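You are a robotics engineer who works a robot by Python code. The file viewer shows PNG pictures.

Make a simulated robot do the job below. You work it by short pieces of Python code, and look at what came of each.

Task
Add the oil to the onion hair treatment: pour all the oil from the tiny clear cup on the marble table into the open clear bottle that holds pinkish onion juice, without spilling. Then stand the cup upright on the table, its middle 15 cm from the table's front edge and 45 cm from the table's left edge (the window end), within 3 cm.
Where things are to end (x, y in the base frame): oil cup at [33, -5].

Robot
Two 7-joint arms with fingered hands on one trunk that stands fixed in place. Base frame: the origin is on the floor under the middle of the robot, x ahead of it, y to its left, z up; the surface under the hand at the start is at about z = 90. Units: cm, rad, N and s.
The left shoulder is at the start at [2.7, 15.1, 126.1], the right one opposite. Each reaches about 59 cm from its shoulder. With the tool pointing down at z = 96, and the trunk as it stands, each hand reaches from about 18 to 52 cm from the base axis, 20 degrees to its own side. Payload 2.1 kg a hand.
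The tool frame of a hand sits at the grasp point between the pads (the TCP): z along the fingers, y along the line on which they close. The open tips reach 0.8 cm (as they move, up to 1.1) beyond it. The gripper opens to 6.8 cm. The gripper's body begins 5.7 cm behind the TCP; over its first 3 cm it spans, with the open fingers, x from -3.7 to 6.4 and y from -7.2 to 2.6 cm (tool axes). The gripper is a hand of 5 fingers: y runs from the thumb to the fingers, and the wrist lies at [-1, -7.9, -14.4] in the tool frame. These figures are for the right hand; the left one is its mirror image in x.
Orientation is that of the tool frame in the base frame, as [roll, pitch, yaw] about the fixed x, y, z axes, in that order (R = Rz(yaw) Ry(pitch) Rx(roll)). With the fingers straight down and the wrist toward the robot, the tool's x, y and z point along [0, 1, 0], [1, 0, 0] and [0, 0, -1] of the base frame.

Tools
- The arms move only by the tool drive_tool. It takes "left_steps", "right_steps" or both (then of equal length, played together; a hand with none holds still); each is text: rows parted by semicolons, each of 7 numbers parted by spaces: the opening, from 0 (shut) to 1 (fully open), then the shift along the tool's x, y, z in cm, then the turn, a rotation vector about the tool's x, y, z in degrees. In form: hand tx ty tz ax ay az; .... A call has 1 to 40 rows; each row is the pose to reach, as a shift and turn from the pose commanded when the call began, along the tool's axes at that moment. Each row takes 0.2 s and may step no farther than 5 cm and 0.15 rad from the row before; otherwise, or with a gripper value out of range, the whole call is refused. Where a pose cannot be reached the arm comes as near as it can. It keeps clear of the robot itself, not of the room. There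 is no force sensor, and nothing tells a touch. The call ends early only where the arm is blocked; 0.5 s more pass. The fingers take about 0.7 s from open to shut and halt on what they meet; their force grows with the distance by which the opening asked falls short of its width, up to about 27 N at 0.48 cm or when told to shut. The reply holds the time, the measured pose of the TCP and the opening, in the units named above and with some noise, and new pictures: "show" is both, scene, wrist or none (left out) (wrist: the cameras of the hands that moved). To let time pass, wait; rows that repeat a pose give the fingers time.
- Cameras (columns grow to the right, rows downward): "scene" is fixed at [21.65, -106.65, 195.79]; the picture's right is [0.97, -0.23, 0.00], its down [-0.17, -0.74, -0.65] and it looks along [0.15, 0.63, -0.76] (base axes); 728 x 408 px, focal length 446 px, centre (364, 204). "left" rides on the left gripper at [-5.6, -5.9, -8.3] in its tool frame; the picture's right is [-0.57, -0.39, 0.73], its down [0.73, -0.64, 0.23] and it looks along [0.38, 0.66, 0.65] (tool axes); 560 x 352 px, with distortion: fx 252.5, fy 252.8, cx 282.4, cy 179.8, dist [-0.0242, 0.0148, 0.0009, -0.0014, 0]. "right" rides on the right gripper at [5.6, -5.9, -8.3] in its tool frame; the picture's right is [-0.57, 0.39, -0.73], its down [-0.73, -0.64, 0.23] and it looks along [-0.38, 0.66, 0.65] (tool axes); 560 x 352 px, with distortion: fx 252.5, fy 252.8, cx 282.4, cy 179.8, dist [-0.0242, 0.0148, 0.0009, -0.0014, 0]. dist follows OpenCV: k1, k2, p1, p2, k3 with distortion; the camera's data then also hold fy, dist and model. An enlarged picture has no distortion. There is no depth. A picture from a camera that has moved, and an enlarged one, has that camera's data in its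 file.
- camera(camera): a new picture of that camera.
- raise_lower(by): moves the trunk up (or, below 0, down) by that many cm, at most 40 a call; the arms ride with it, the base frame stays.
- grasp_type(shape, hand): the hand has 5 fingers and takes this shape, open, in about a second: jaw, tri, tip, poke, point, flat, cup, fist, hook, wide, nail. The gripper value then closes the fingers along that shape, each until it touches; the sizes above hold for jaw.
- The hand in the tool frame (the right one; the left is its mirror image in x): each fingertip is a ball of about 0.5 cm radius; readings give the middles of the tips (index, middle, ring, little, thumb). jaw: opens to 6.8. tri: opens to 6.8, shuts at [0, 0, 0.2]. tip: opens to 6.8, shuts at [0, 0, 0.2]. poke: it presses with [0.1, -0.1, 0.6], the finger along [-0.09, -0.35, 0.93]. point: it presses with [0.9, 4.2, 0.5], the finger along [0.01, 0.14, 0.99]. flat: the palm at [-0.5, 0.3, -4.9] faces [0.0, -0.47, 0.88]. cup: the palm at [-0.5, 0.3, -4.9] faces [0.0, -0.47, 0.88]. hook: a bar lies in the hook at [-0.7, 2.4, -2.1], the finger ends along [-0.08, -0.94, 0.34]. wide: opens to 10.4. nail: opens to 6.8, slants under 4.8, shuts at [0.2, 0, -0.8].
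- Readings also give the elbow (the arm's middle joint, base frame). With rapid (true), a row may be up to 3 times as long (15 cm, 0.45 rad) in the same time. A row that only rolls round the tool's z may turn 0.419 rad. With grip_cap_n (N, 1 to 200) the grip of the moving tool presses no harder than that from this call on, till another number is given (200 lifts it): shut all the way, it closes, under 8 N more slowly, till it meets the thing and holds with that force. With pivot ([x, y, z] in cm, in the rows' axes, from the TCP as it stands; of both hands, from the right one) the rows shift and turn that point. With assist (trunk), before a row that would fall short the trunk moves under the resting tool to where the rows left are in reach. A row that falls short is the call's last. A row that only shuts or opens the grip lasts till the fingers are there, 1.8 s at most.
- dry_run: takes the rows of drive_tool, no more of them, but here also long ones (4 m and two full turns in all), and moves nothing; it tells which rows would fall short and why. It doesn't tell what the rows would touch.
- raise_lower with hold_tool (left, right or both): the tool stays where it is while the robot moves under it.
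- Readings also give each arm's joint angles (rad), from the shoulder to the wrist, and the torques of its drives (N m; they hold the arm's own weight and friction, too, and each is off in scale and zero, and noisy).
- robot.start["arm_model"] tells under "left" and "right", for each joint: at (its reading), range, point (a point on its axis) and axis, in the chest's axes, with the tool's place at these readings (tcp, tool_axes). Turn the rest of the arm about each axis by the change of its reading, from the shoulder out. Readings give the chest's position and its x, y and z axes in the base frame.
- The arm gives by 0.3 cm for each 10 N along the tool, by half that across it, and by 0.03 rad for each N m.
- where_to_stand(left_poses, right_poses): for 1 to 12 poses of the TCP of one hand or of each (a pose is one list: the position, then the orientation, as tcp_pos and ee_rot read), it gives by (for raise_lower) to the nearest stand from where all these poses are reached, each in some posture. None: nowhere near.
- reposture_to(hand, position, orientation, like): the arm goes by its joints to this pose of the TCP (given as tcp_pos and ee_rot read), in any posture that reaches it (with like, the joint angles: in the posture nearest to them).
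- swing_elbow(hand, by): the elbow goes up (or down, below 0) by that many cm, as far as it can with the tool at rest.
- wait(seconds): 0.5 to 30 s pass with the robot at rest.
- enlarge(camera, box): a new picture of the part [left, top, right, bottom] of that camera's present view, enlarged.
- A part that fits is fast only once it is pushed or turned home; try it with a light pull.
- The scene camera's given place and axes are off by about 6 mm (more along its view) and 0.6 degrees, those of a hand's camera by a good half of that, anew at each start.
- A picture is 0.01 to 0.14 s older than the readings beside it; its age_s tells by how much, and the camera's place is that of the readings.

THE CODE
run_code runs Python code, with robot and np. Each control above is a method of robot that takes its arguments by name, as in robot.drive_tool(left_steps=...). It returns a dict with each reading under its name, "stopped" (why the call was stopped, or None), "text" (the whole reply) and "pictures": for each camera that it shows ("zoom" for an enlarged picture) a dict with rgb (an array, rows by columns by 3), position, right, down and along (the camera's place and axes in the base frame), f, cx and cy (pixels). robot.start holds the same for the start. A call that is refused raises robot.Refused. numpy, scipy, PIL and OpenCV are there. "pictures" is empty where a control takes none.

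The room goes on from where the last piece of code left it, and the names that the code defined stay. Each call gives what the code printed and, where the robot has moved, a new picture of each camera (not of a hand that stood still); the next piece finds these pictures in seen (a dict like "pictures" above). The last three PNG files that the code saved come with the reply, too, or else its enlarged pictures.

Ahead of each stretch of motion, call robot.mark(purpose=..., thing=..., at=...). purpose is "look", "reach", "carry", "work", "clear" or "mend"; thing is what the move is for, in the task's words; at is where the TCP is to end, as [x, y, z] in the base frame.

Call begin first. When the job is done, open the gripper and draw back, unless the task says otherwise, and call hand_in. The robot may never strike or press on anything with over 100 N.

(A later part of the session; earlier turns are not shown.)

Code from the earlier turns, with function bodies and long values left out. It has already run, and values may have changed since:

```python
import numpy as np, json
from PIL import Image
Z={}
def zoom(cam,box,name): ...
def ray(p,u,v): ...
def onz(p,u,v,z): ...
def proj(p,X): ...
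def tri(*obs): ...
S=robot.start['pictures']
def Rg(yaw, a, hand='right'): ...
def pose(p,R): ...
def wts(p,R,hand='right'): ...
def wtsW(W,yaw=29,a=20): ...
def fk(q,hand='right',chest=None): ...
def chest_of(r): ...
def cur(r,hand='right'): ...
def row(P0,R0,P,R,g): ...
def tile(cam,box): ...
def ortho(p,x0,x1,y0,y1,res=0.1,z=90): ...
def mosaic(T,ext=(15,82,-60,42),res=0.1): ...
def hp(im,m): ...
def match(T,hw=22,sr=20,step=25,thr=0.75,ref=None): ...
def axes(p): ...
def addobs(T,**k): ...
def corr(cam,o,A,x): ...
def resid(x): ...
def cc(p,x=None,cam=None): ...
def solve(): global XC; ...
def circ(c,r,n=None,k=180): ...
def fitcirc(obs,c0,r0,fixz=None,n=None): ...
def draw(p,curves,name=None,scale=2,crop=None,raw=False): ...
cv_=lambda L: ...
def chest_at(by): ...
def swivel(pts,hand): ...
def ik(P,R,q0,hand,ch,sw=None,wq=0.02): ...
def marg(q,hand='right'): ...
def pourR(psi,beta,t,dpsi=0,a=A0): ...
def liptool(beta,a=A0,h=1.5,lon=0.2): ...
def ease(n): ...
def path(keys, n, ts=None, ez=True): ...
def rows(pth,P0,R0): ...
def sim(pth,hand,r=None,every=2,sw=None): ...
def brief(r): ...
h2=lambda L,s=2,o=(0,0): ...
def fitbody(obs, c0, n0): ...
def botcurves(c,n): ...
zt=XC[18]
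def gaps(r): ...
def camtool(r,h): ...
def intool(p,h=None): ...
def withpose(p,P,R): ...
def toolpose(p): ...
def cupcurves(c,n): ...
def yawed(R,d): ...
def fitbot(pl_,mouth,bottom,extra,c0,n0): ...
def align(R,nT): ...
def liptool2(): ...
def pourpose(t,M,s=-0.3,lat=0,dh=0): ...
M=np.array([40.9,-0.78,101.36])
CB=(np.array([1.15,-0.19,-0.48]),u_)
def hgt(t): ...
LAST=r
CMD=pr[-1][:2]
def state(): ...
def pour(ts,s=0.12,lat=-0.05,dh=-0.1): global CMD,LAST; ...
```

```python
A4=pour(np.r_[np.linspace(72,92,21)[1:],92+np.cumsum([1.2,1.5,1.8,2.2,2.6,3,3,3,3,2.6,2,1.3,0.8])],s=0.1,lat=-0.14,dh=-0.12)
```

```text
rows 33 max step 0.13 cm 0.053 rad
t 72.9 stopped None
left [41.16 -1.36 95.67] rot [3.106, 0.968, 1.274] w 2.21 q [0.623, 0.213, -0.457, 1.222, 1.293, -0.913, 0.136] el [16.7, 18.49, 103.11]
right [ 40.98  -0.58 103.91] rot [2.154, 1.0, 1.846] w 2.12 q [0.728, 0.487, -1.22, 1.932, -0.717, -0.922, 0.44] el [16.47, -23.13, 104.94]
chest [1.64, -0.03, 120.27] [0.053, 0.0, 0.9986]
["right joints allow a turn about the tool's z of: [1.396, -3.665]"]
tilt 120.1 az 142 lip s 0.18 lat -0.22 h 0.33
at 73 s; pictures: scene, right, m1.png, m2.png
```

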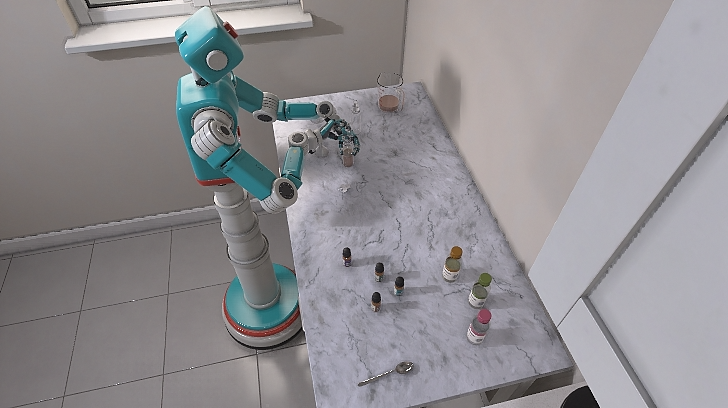

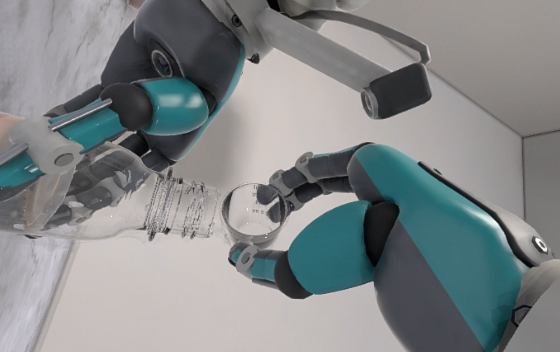

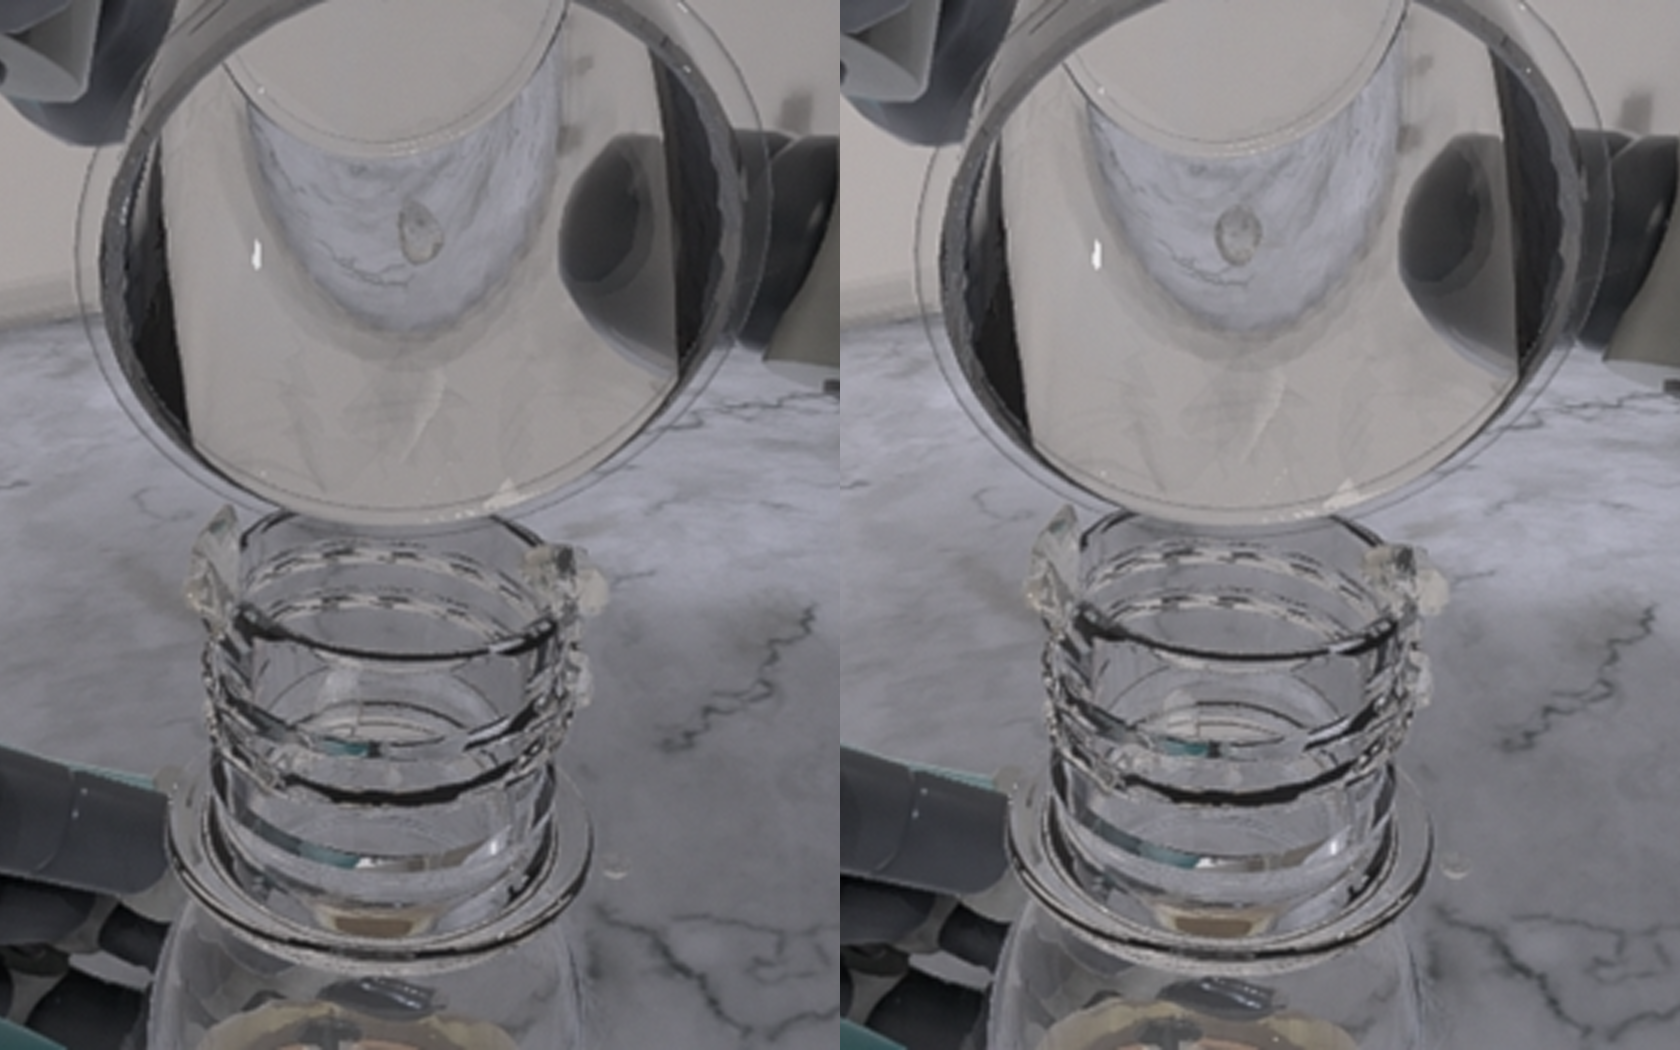

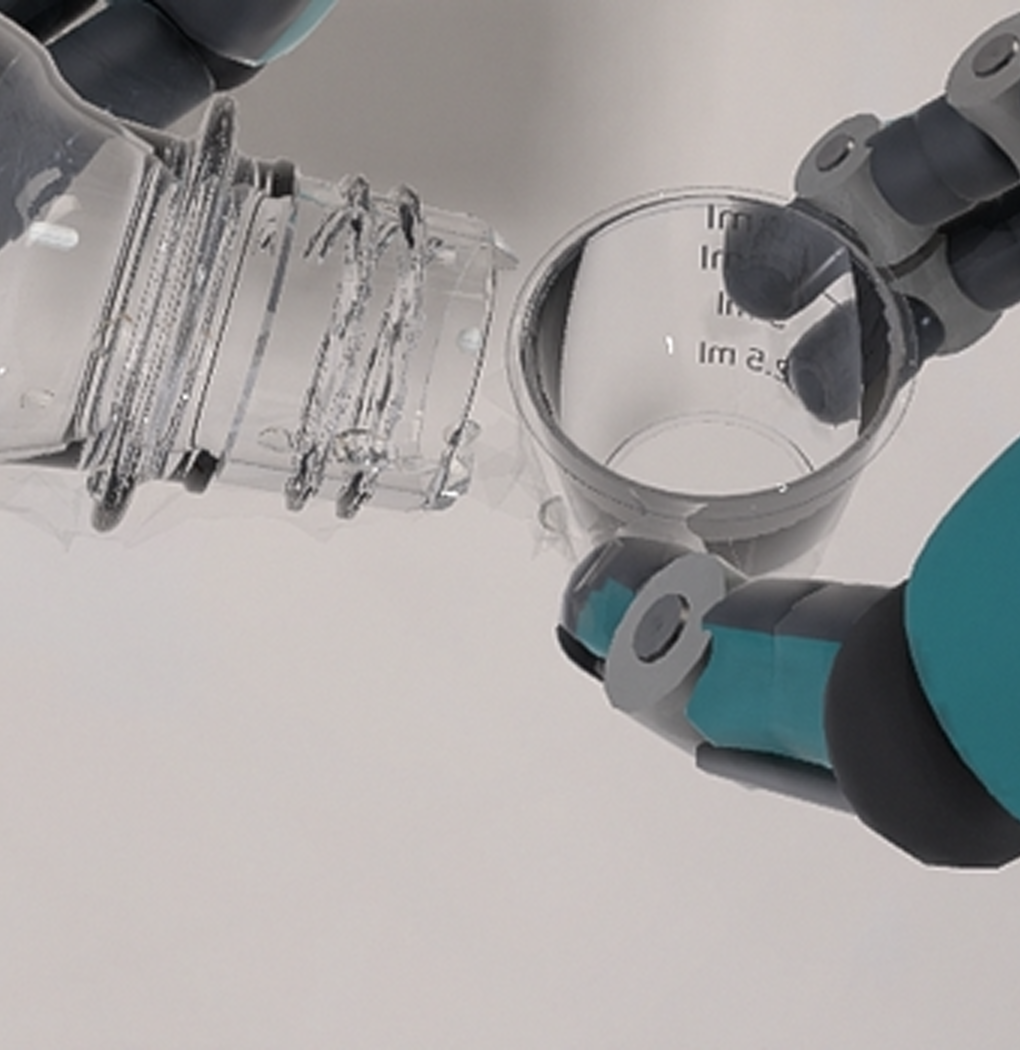

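```python
r=robot.wait(seconds=1.5);LAST=r
Z['r11']=tile('right',[210,175,305,265]);Pr,Rr=cur(LAST)
draw(withpose(Z['r11'],Pr,Rr),cupcurves(Pr+Rr@CB[0],Rr@CB[1]),'m1',scale=3,crop=(90,0,470,350))
u=proj(cc(S['scene'],cam='scene'),M+[0,0,-6])[0];Z['s11']=tile('scene',[int(u[0])-24,int(u[1])-22,int(u[0])+24,int(u[1])+22])
draw(Z['s11'],[circ([M[0],M[1],z],1.7,k=30) for z in(95.2,96.3)],'m2',scale=3,crop=(150,0,580,408))
Z['r12']=tile('right',[0,90,240,290]);draw(Z['r12'],[],'m3',scale=2)
for uv in [(243,40),(262,180),(293,390)]: print('front edge',onz(cc(Z['b']),*uv,zt))
for uv in [(100,127),(400,88),(655,54)]: print('left edge',onz(cc(Z['h']),*uv,zt))
```

```text
front edge [18.24  6.28 90.01]
front edge [18.12 -2.77 90.01]
front edge [ 18.06 -15.15  90.01]
left edge [28.81 39.7  90.01]
left edge [55.3  39.48 90.01]
left edge [78.79 39.41 90.01]
at 76 s; pictures: scene, m1.png, m2.png, m3.png
```

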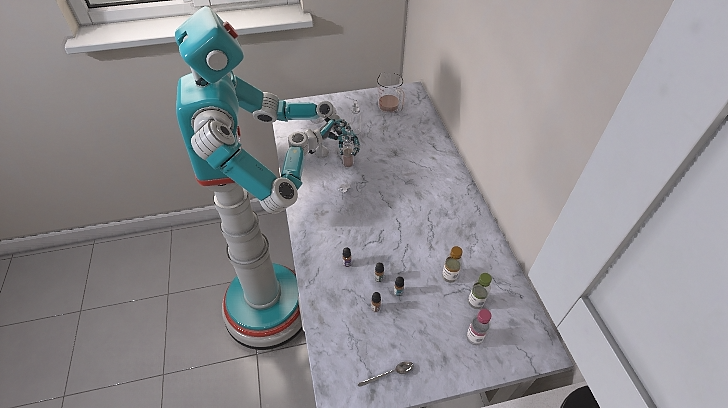

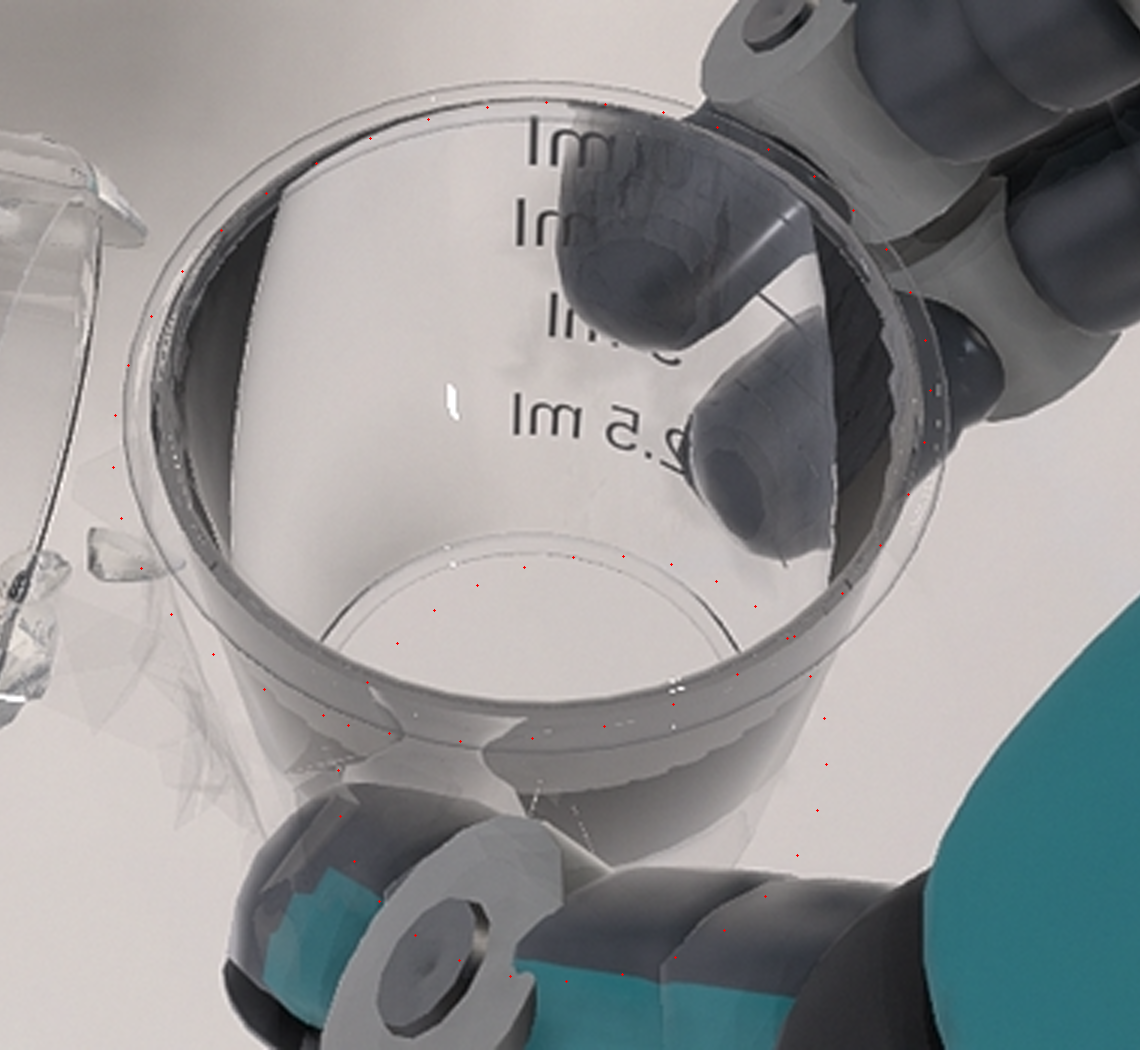

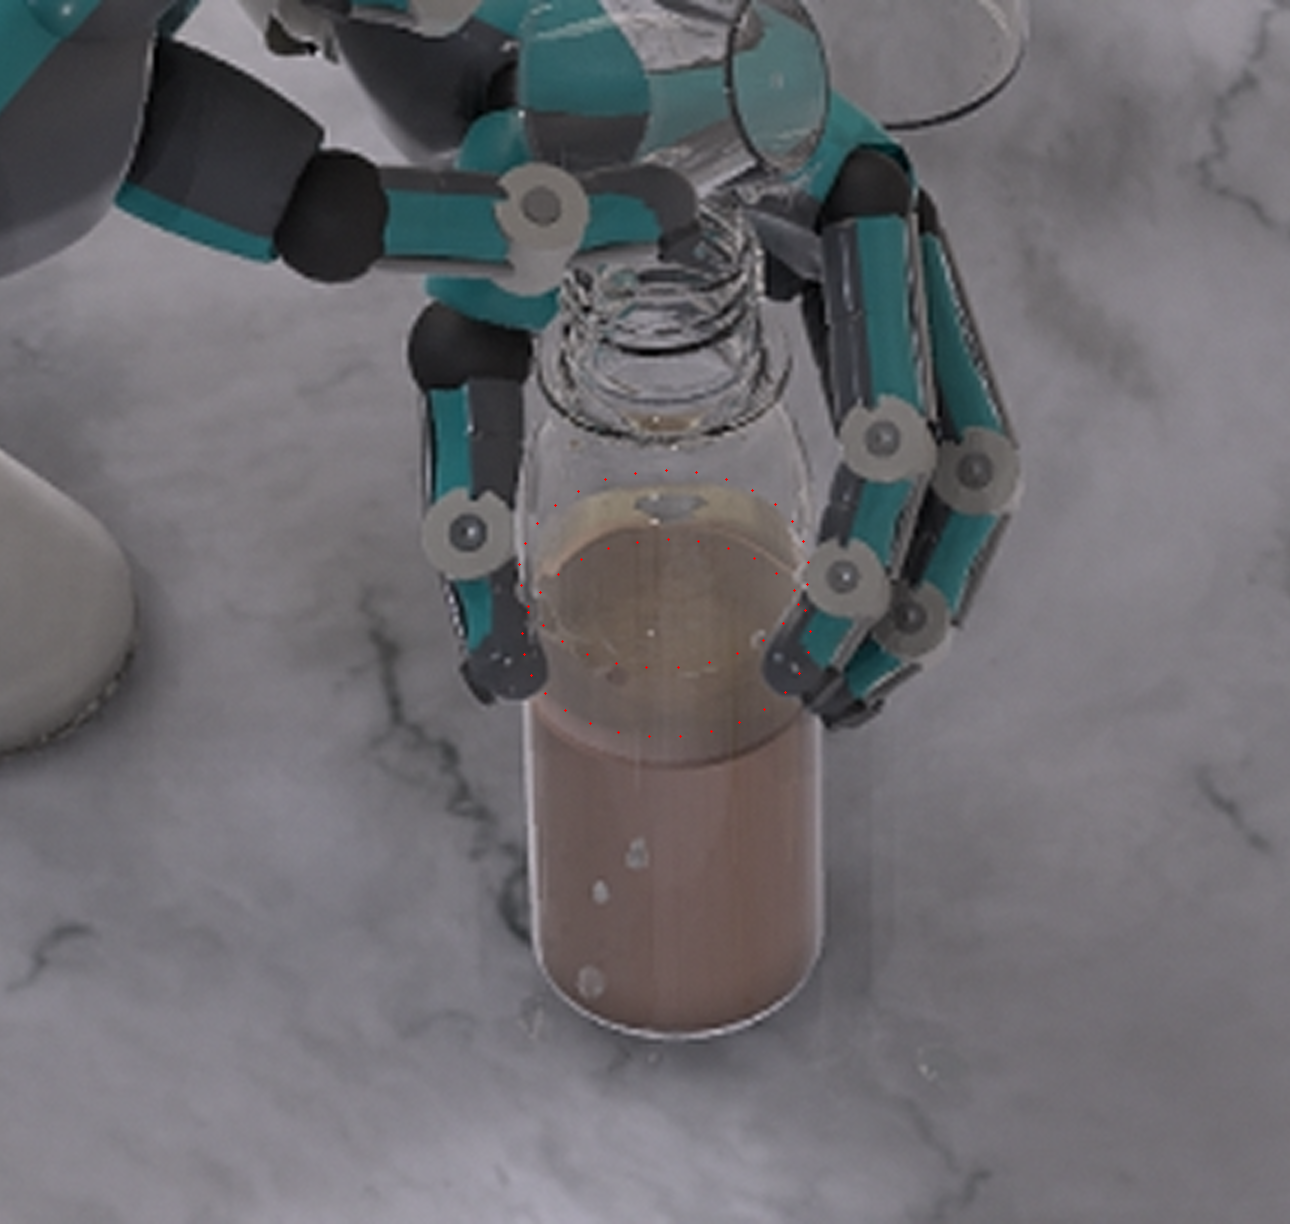

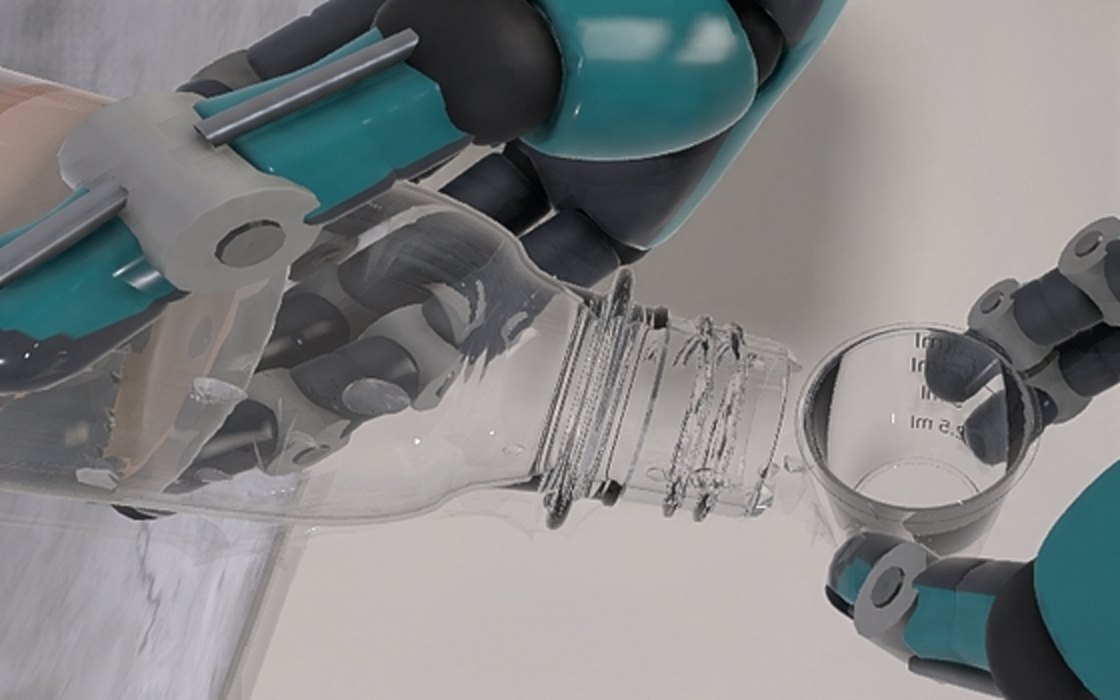

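```python
Pr,Rr=cur(LAST);pr_=withpose(Z['r11'],Pr,Rr)
rimpts=h2([(123,420),(951,420),(535,81),(520,752),(200,228),(350,122),(780,150),(900,575),(260,675),(150,545),(750,705)],3,(90,0))
botp=h2([(530,532),(420,556),(322,640),(640,553),(738,650)],3,(90,0))
c0,n0=Pr+Rr@CB[0],Rr@CB[1]
for obs in ([(pr_,0.03,1.51,rimpts)],[(pr_,0.03,1.51,rimpts),(pr_,2.45,1.03,botp)],[(pr_,0.03,1.51,rimpts),(pr_,2.45,1.03,botp),(Z['s11'],2.5,1.05,h2([(727,70),(829,90),(790,172),(750,145)],3,(150,0)))]):
    c,n,e=fitbody(obs,c0,n0);print(Rr.T@(c-Pr),Rr.T@n,'%.3f'%e,'turned %.1f'%np.degrees(np.arccos(n@n0)))
CB2=(Rr.T@(c-Pr),Rr.T@n)
Image.fromarray(np.hstack([draw(pr_,cupcurves(c,n),scale=2,crop=(90,0,470,350)),draw(Z['s11'],cupcurves(c,n),scale=2,crop=(250,0,500,350))])).save('m1.png')
print(LAST['right_fingertips'])
```

```text
[ 1.15 -0.21 -0.6 ] [ 0.72 -0.02 -0.69] 0.012 turned 6.8
[ 1.17 -0.24 -0.64] [ 0.72  0.   -0.7 ] 0.026 turned 7.3
[ 1.06 -0.12 -0.45] [ 0.71 -0.   -0.71] 0.068 turned 8.1
[[0.68, 1.44, 0.16], [-0.55, 1.34, 0.21], [-1.51, -0.37, -4.06], [-2.33, -0.45, -4.39], [0.14, -1.6, 0.17]]
at 76 s; pictures: m1.png
```

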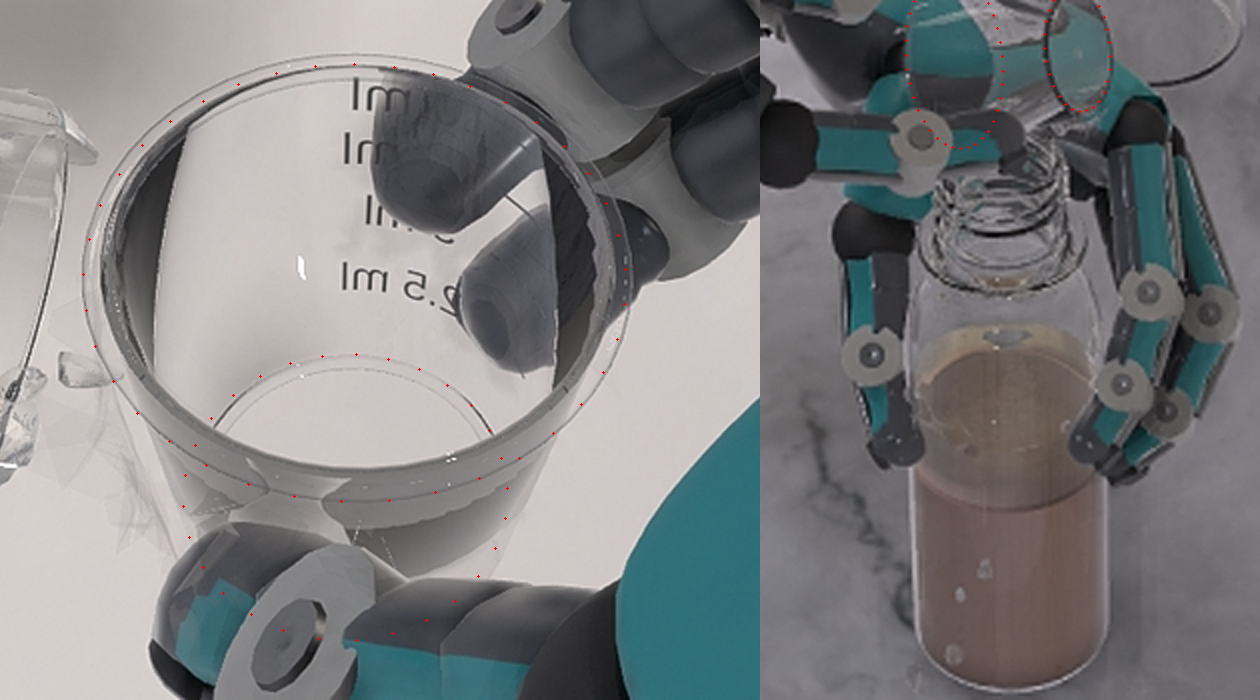

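```python
u_=np.array([0.705,-0.005,-0.71]);u_/=np.linalg.norm(u_);CB2=(np.array([1.12,-0.19,-0.58]),u_)
RP=align(Rg(62,45),CB2[1]);TG=np.array([33.05,-5.15,zt+0.04]);PP=TG-RP@(CB2[0]-2.55*CB2[1]);print(PP)
P1,R1=pourpose(88,M,s=-0.3,dh=1.4);_,R2=pourpose(45,M);R2=yawed(R2,-18)
keys=[(*CMD,0),(P1,R1,0),(np.array([39.0,-5.0,104.3]),R2,0),(PP+[0.5,-0.3,4.5],RP,0),(PP+[0,0,0.7],RP,0),(PP,RP,0)]
pr=path(keys,29,ts=[0,0.2,0.5,0.82,0.94,1])
sim(pr,'right',every=4);sr=rows(pr,*CMD);d=robot.dry_run(right_steps=sr);print(d['text'])
pts_=np.array([[0.68,1.44,0.16],[-0.55,1.34,0.21],[0.14,-1.6,0.17],[0.5,3,-2.5],[-0.6,3.6,-2],[-2.9,2,-2.9],[0,-2,-1.6],list(CB2[0]),list(CB2[0]-2.55*CB2[1])])
for P,R,_ in pr[::2]:
    W=P+pts_@R.T;rad=np.linalg.norm(W[:,:2]-M[:2],axis=1);dz=W[:,2]-M[2]
    print('%.1f'%np.min(np.hypot(np.maximum(rad-np.where(dz>-2,1.1,1.75),0),np.maximum(dz,0))),end=' ')
```

```text
[33.03 -5.58 91.4 ]
3 [ 41.7   -1.05 104.49] q [ 0.79  0.49 -1.15  1.95 -0.44 -0.95  0.45] e 0.00 el [ 17.53 -23.24 105.87] wr [ 26.17  -5.01 108.19] sw -33
7 [ 42.07  -1.91 104.98] q [ 0.85  0.52 -1.04  1.97 -0.04 -1.02  0.51] e 0.00 el [ 18.38 -23.83 107.16] wr [ 27.83  -6.47 111.83] sw -34
11 [ 40.6   -3.94 104.71] q [ 0.76  0.53 -0.85  2.05  0.14 -1.2   0.75] e 0.00 el [ 17.34 -24.25 106.31] wr [ 27.52  -8.3  113.68] sw -40
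15 [ 37.84  -5.3  103.43] q [ 0.58  0.53 -0.66  2.17  0.23 -1.32  1.06] e 0.00 el [ 14.77 -24.64 104.32] wr [ 25.88 -10.35 113.53] sw -47
19 [34.33 -5.82 98.16] q [ 0.2   0.5  -0.54  2.23  0.08 -1.17  1.39] e 0.00 el [  8.23 -24.37 101.04] wr [ 22.35 -11.49 107.91] sw -55
23 [33.13 -5.68 93.34] q [ 0.02  0.45 -0.51  2.11 -0.02 -0.95  1.52] e 0.00 el [  4.77 -23.26  99.95] wr [ 21.1  -11.55 102.89] sw -60
27 [33.03 -5.58 91.49] q [-0.    0.43 -0.52  2.03 -0.06 -0.86  1.53] e 0.00 el [  4.26 -22.89  99.76] wr [ 20.99 -11.45 101.04] sw -61
28 [33.03 -5.58 91.4 ] q [-0.    0.43 -0.52  2.03 -0.06 -0.86  1.53] e 0.00 el [  4.24 -22.87  99.75] wr [ 20.99 -11.45 100.94] sw -61
rows 29 max step 1.69 cm 0.132 rad
every row is in reach
right fingertips at the last pose, as now bent (base frame): [[34.7, -5.7, 91.7], [34.2, -6.4, 90.8], [31.0, -8.8, 93.1], [30.5, -9.5, 92.8], [31.9, -4.6, 91.3]]
1.7 2.0 2.4 2.7 2.8 3.2 3.7 4.2 4.1 5.3 5.8 6.2 6.3 6.3 6.3
at 76 s; pictures: scene
```

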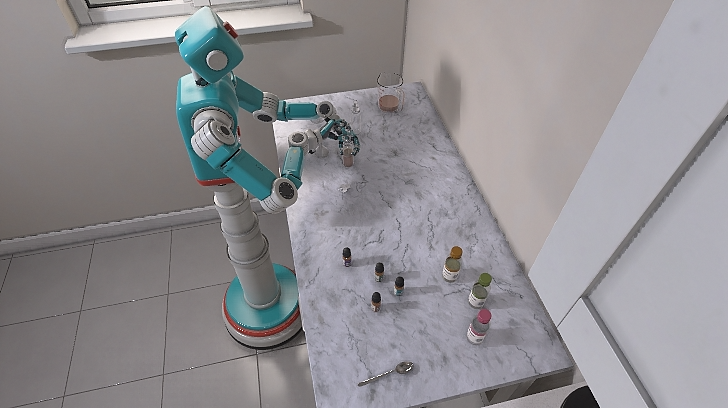

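```python
robot.mark(purpose='carry',thing='oil cup',at=[float(v) for v in PP])
r=robot.drive_tool(right_steps=sr);LAST=r;CMD=pr[-1][:2];brief(r);print(r['right_fingertips'],r['right_joint torques'])
Pr,Rr=cur(LAST);Z['r13']=tile('right',[200,165,315,290])
cv=cupcurves(np.array([TG[0],TG[1],zt+2.55]),np.array([0,0,1.]))
draw(withpose(Z['r13'],Pr,Rr),cv,'m1',scale=3,crop=(90,0,470,350))
u=proj(cc(S['scene'],cam='scene'),TG+[1,-1,2])[0];Z['s13']=tile('scene',[int(u[0])-34,int(u[1])-22,int(u[0])+34,int(u[1])+26]);draw(Z['s13'],cv,'m2',scale=2)
print(proj(cc(seen['left'],cam='left') if 'left' in seen else cc(dict(robot.camera(camera='left')['pictures']['left'],cam='left')),TG))
Z['l13']=tile('left',[380,200,560,352]);draw(Z['l13'],cv,'m3',scale=2);
```

```text
t 81.6 stopped None
left [41.15 -1.38 95.68] rot [3.106, 0.968, 1.274] w 2.21 q [0.625, 0.209, -0.457, 1.211, 1.297, -0.913, 0.127] el [16.93, 18.58, 103.3]
right [33.22 -5.56 91.3 ] rot [-3.139, -0.785, 1.082] w 2.13 q [0.002, 0.442, -0.543, 2.035, -0.086, -0.857, 1.56] el [4.23, -23.08, 99.77]
chest [1.51, -0.08, 120.22] [0.0521, -0.0002, 0.9986]
["right joints allow a turn about the tool's z of: [1.571, -5.76]"]
[[0.68, 1.44, 0.16], [-0.61, 1.1, 0.22], [-1.51, -0.37, -4.06], [-2.33, -0.45, -4.39], [0.14, -1.6, 0.17]] [1.74, 0.76, 0.77, 1.81, -0.06, 0.12, -0.02]
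[[445.02 360.64]]
at 82 s; pictures: scene, right, m1.png, m2.png, m3.png
```

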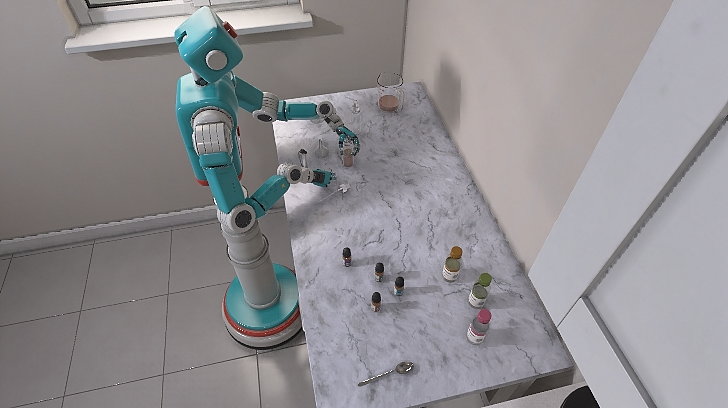

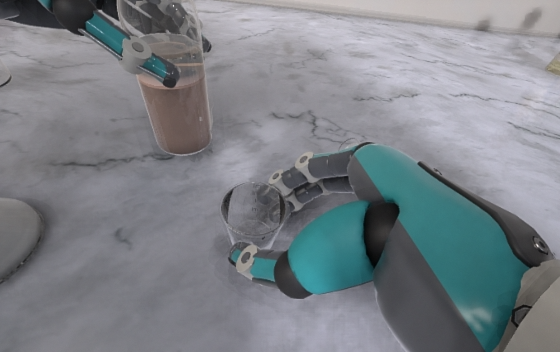

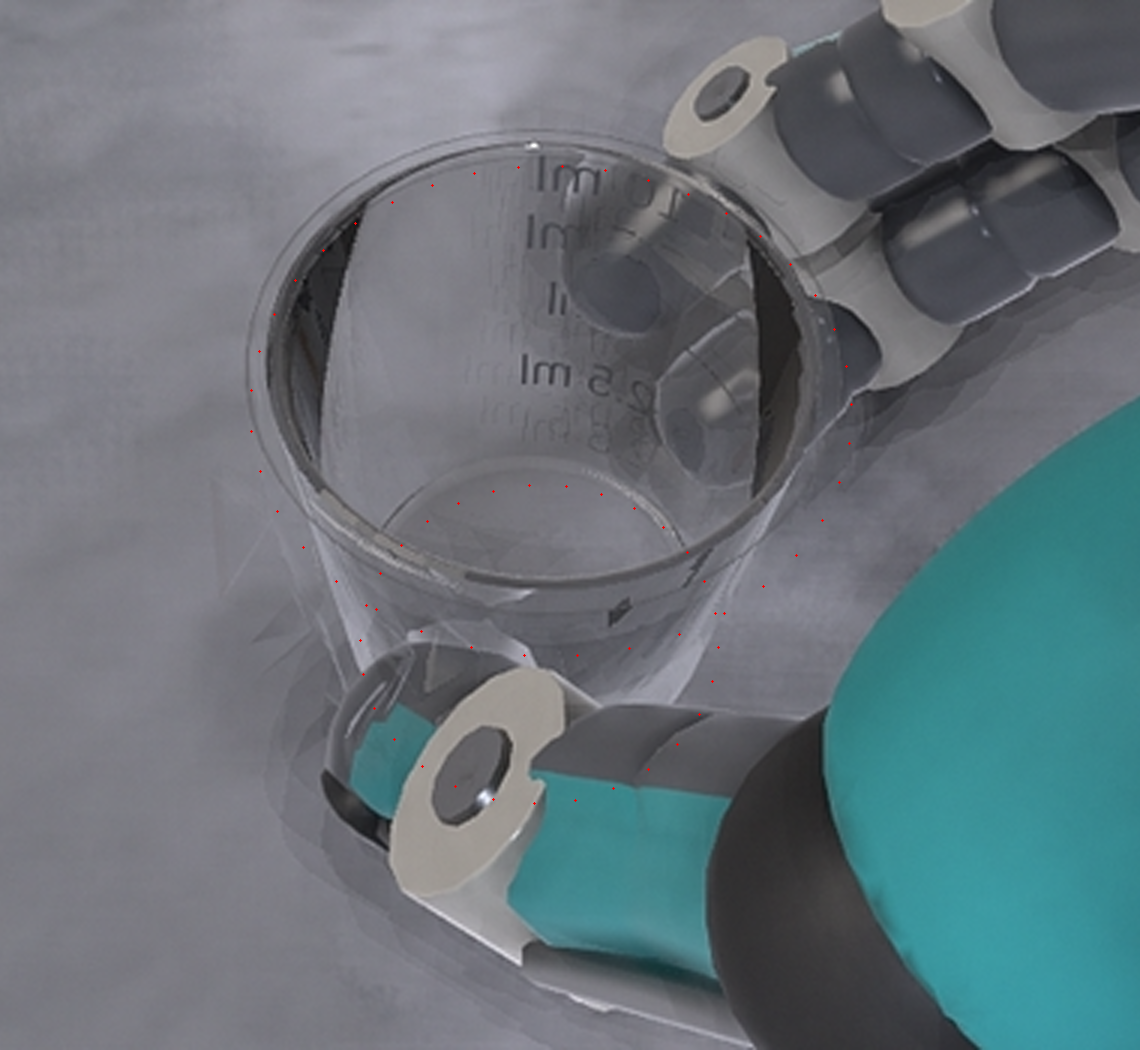

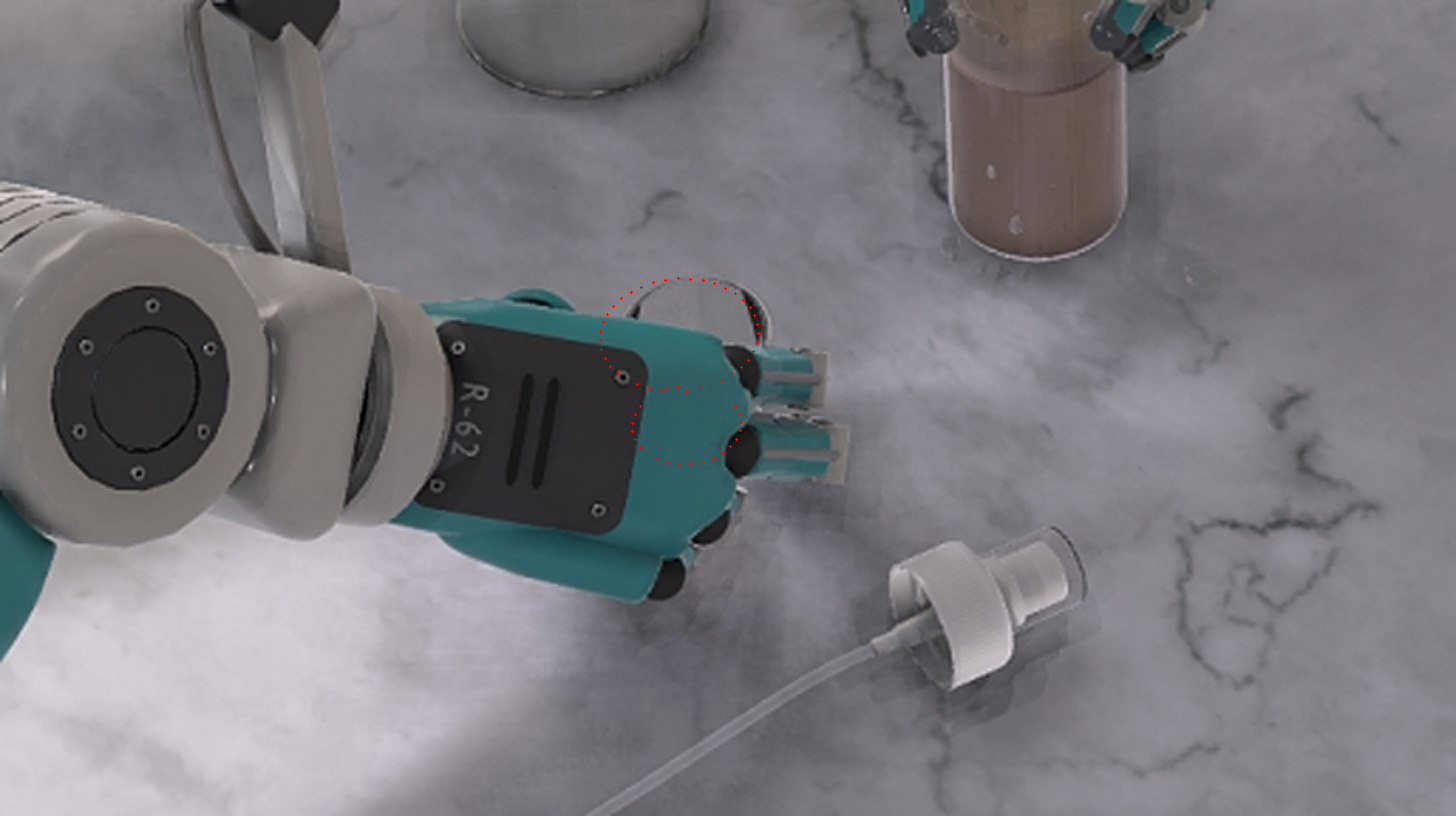

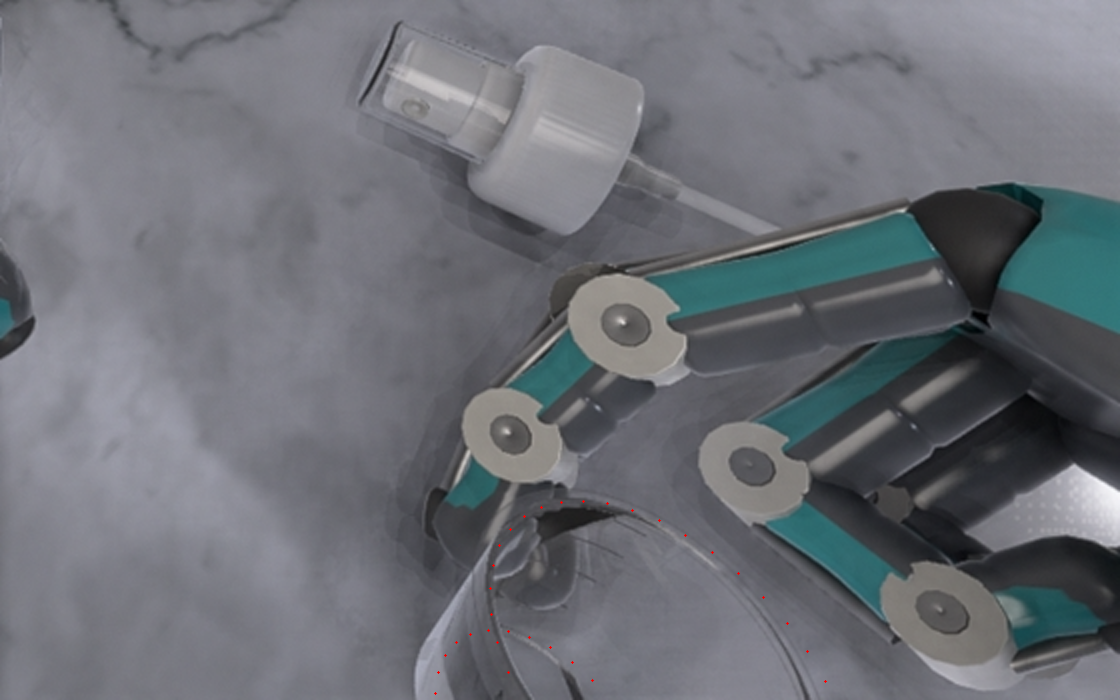

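```python
Pr,Rr=cur(LAST);Pl,Rl=cur(LAST,'left');print(LAST['left_fingertips'])
Z['l14']=tile('left',[200,70,440,330]);draw(withpose(Z['l14'],Pl,Rl),botcurves(M,np.array([0,0,1.]))[:2],'m1',scale=3,crop=(130,0,430,350))
hP=np.array([np.cos(np.radians(62)),np.sin(np.radians(62)),0])
N=26
pr=[(Pr,Rr,0.5),(Pr,Rr,0.7)]+path([(Pr,Rr,0.7),(Pr-1.8*hP+[0,0,3.2],Rr,0.8),(np.array([34,-16,104.]),Rr,1),(np.array([38,-25,112.]),Rr,1)],13);pr+=[pr[-1]]*(N-len(pr))
HOME=np.array([21.1,-11.1,zt]);off=Pl-np.array([M[0],M[1],zt]);PH=HOME+off
pl=[(Pl,Rl,0)]*7+path([(Pl,Rl,0),(Pl+[-0.6,-0.3,4],Rl,0),(np.array([32,-6.5,102.5]),Rl,0),(PH+[1.2,0.5,4.5],Rl,0),(PH+[0,0,1.2],Rl,0)],N-7)
sim(pl,'left',every=4);sim(pr,'right',every=5)
sl,sr=rows(pl,Pl,Rl),rows(pr,Pr,Rr);print(robot.dry_run(left_steps=sl,right_steps=sr)['text'])
print(robot.dry_run(left_steps=sl+'; '+row(Pl,Rl,PH,Rl,0),right_steps=sr+'; '+sr.split('; ')[-1])['text'])
```

```text
[[-0.39, 1.25, 0.3], [0.67, 1.58, 0.27], [1.88, 1.61, 0.03], [2.84, 1.18, -0.84], [-0.09, -2.15, 0.16]]
3 [41.15 -1.38 95.68] q [ 0.65  0.19 -0.46  1.16  1.31 -0.91  0.1 ] e 0.00 el [ 17.12  18.26 103.59] wr [ 36.66  12.72 102.85] sw -64
7 [41.13 -1.39 96.46] q [ 0.65  0.2  -0.46  1.2   1.29 -0.92  0.15] e 0.00 el [ 17.15  18.48 103.66] wr [ 36.63  12.71 103.63] sw -64
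11 [ 39.92  -2.03 100.39] q [ 0.65  0.25 -0.47  1.44  1.19 -0.99  0.4 ] e 0.00 el [ 16.9   19.48 103.68] wr [ 35.42  12.07 107.56] sw -62
15 [ 32.9   -6.02 102.47] q [ 0.46  0.24 -0.54  1.91  0.88 -1.06  0.78] e 0.00 el [ 13.51  19.06 101.23] wr [ 28.4    8.08 109.64] sw -65
19 [ 25.25  -9.93 101.47] q [ 0.21  0.16 -0.7   2.19  0.52 -1.1   0.94] e 0.00 el [ 8.43 17.09 98.92] wr [ 20.75   4.17 108.64] sw -75
23 [ 21.77 -11.54  98.62] q [ 0.05  0.16 -0.8   2.19  0.37 -0.98  0.93] e 0.00 el [ 4.83 16.77 98.29] wr [ 17.27   2.56 105.8 ] sw -82
25 [ 21.35 -11.7   96.88] q [ 0.02  0.17 -0.82  2.13  0.36 -0.9   0.9 ] e 0.00 el [ 4.08 17.11 98.26] wr [ 16.85   2.4  104.05] sw -83
4 [32.39 -7.74 95.39] q [ 0.01  0.57 -0.47  2.23  0.06 -1.    1.55] e 0.00 el [  4.53 -25.85 101.13] wr [ 20.33 -13.65 104.88] sw -52
9 [ 34.54 -17.77 105.7 ] q [ 0.09  1.05 -0.03  2.3   0.78 -1.02  1.48] e 0.00 el [  5.92 -33.86 109.29] wr [ 22.48 -23.68 115.19] sw -27
14 [ 38. -25. 112.] q [ 0.36  1.2   0.01  1.94  1.24 -1.04  1.14] e 0.00 el [  7.78 -35.4  113.57] wr [ 25.93 -30.91 121.49] sw -28
19 [ 38. -25. 112.] q [ 0.36  1.2   0.01  1.94  1.24 -1.04  1.14] e 0.00 el [  7.78 -35.4  113.57] wr [ 25.93 -30.91 121.49] sw -28
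24 [ 38. -25. 112.] q [ 0.36  1.2   0.01  1.94  1.24 -1.04  1.14] e 0.00 el [  7.78 -35.4  113.57] wr [ 25.93 -30.91 121.49] sw -28
25 [ 38. -25. 112.] q [ 0.36  1.2   0.01  1.94  1.24 -1.04  1.14] e 0.00 el [  7.78 -35.4  113.57] wr [ 25.93 -30.91 121.49] sw -28
rows 26 max step 2.39 cm 0.000 rad
rows 26 max step 3.13 cm 0.000 rad
every row is in reach
left fingertips at the last pose, as now bent (base frame): [[22.3, -12.6, 97.1], [22.8, -12.1, 96.2], [23.1, -11.2, 95.4], [23.0, -9.9, 95.1], [19.1, -11.4, 96.8]]
right fingertips at the last pose, as now bent (base frame): [[39.5, -25.1, 112.4], [38.9, -25.8, 111.5], [35.8, -28.3, 113.8], [35.3, -29.0, 113.5], [36.7, -24.0, 112.0]]
every row is in reach
left fingertips at the last pose, as now bent (base frame): [[22.3, -12.6, 95.9], [22.8, -12.1, 95.0], [23.1, -11.2, 94.2], [23.0, -9.9, 93.9], [19.1, -11.4, 95.6]]
right fingertips at the last pose, as now bent (base frame): [[39.5, -25.1, 112.4], [38.9, -25.8, 111.5], [35.8, -28.3, 113.8], [35.3, -29.0, 113.5], [36.7, -24.0, 112.0]]
at 82 s; pictures: scene, m1.png
```

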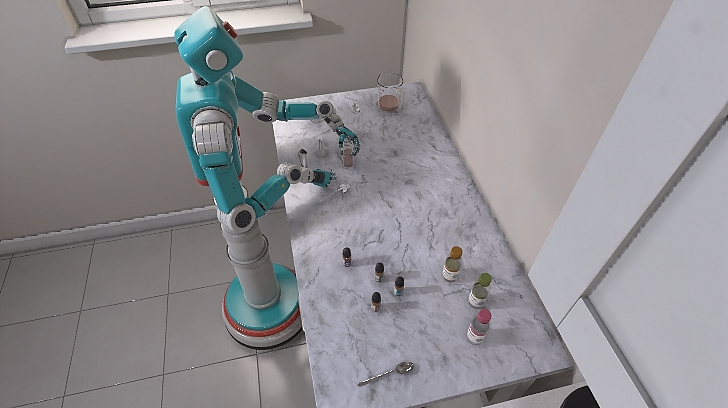

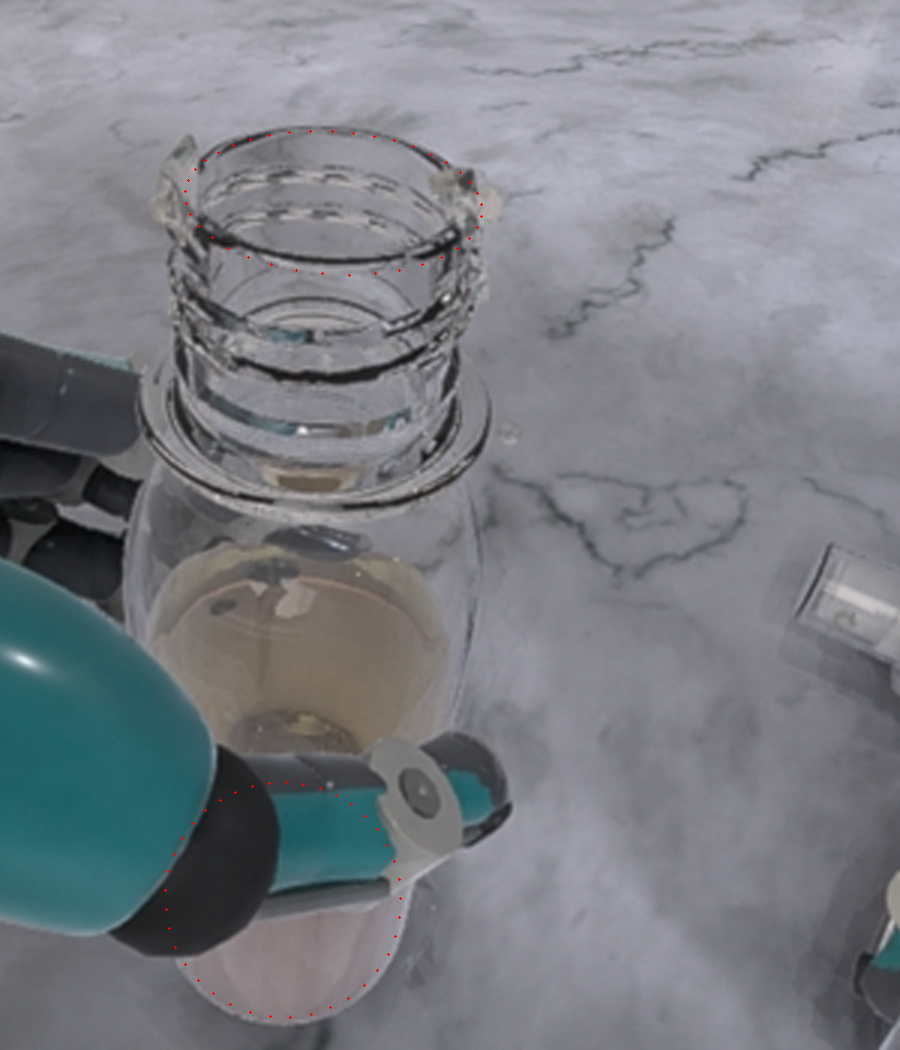

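```python
srl=sr.split('; ');k=7
robot.mark(purpose='clear',thing='oil cup',at=[38,-25,112])
prA=pr[:15]
r=robot.drive_tool(right_steps=rows(prA,Pr,Rr));LAST=r;brief(r)
u=proj(cc(S['scene'],cam='scene'),TG+[1,-1,2])[0];Z['s14']=tile('scene',[int(u[0])-34,int(u[1])-22,int(u[0])+34,int(u[1])+26]);draw(Z['s14'],cv,'m2',scale=2)
if r['stopped'] is None:
    robot.mark(purpose='carry',thing='bottle of onion juice',at=[float(v) for v in PH])
    r=robot.drive_tool(left_steps=rows(pl[7:],Pl,Rl));LAST=r;CMDL=pl[-1][:2];brief(r);print(r['left_fingertips'])
    Pl2,Rl2=cur(r,'left');cv2_=botcurves(Pl2-off+[0,0,11.35],np.array([0,0,1.]))[:2]
    Z['l15']=tile('left',[200,70,440,330]);Z['s15']=tile('scene',[260,150,330,210])
    draw(withpose(Z['l15'],Pl2,Rl2),cv2_,'m1',scale=3,crop=(130,0,430,350));draw(Z['s15'],cv2_,'m3',scale=3,crop=(200,0,520,408))
```

```text
rows 15 max step 3.13 cm 0.000 rad
t 86.5 stopped None
left [41.05 -1.47 95.67] rot [3.106, 0.966, 1.275] w 2.21 q [0.623, 0.213, -0.457, 1.215, 1.297, -0.913, 0.129] el [16.47, 18.61, 103.49]
right [ 38.08 -24.88 112.24] rot [-3.139, -0.785, 1.082] w 6.59 q [0.33, 1.246, 0.023, 1.972, 1.253, -1.012, 1.18] el [7.52, -35.82, 114.52]
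chest [1.52, -0.25, 120.25] [0.0524, -0.0013, 0.9986]
["right joints allow a turn about the tool's z of: [2.443, -2.269]"]
rows 19 max step 2.39 cm 0.000 rad
t 91.4 stopped None
left [ 21.21 -11.75  96.98] rot [3.105, 0.968, 1.273] w 2.18 q [0.082, 0.251, -0.901, 2.161, 0.314, -0.862, 1.042] el [5.62, 18.5, 98.53]
right [ 38.03 -24.9  112.22] rot [-3.139, -0.785, 1.082] w 6.59 q [0.34, 1.244, 0.014, 1.969, 1.251, -1.016, 1.18] el [7.49, -35.91, 114.14]
chest [1.45, -0.23, 120.21] [0.0516, -0.0017, 0.9987]
["left joints allow a turn about the tool's z of: [4.712, -0.349]"]
[[-0.41, 1.04, 0.3], [0.67, 1.58, 0.27], [1.88, 1.61, 0.03], [2.84, 1.18, -0.84], [-0.07, -2.03, 0.09]]
at 92 s; pictures: scene, right, left, m2.png, m1.png, m3.png
```

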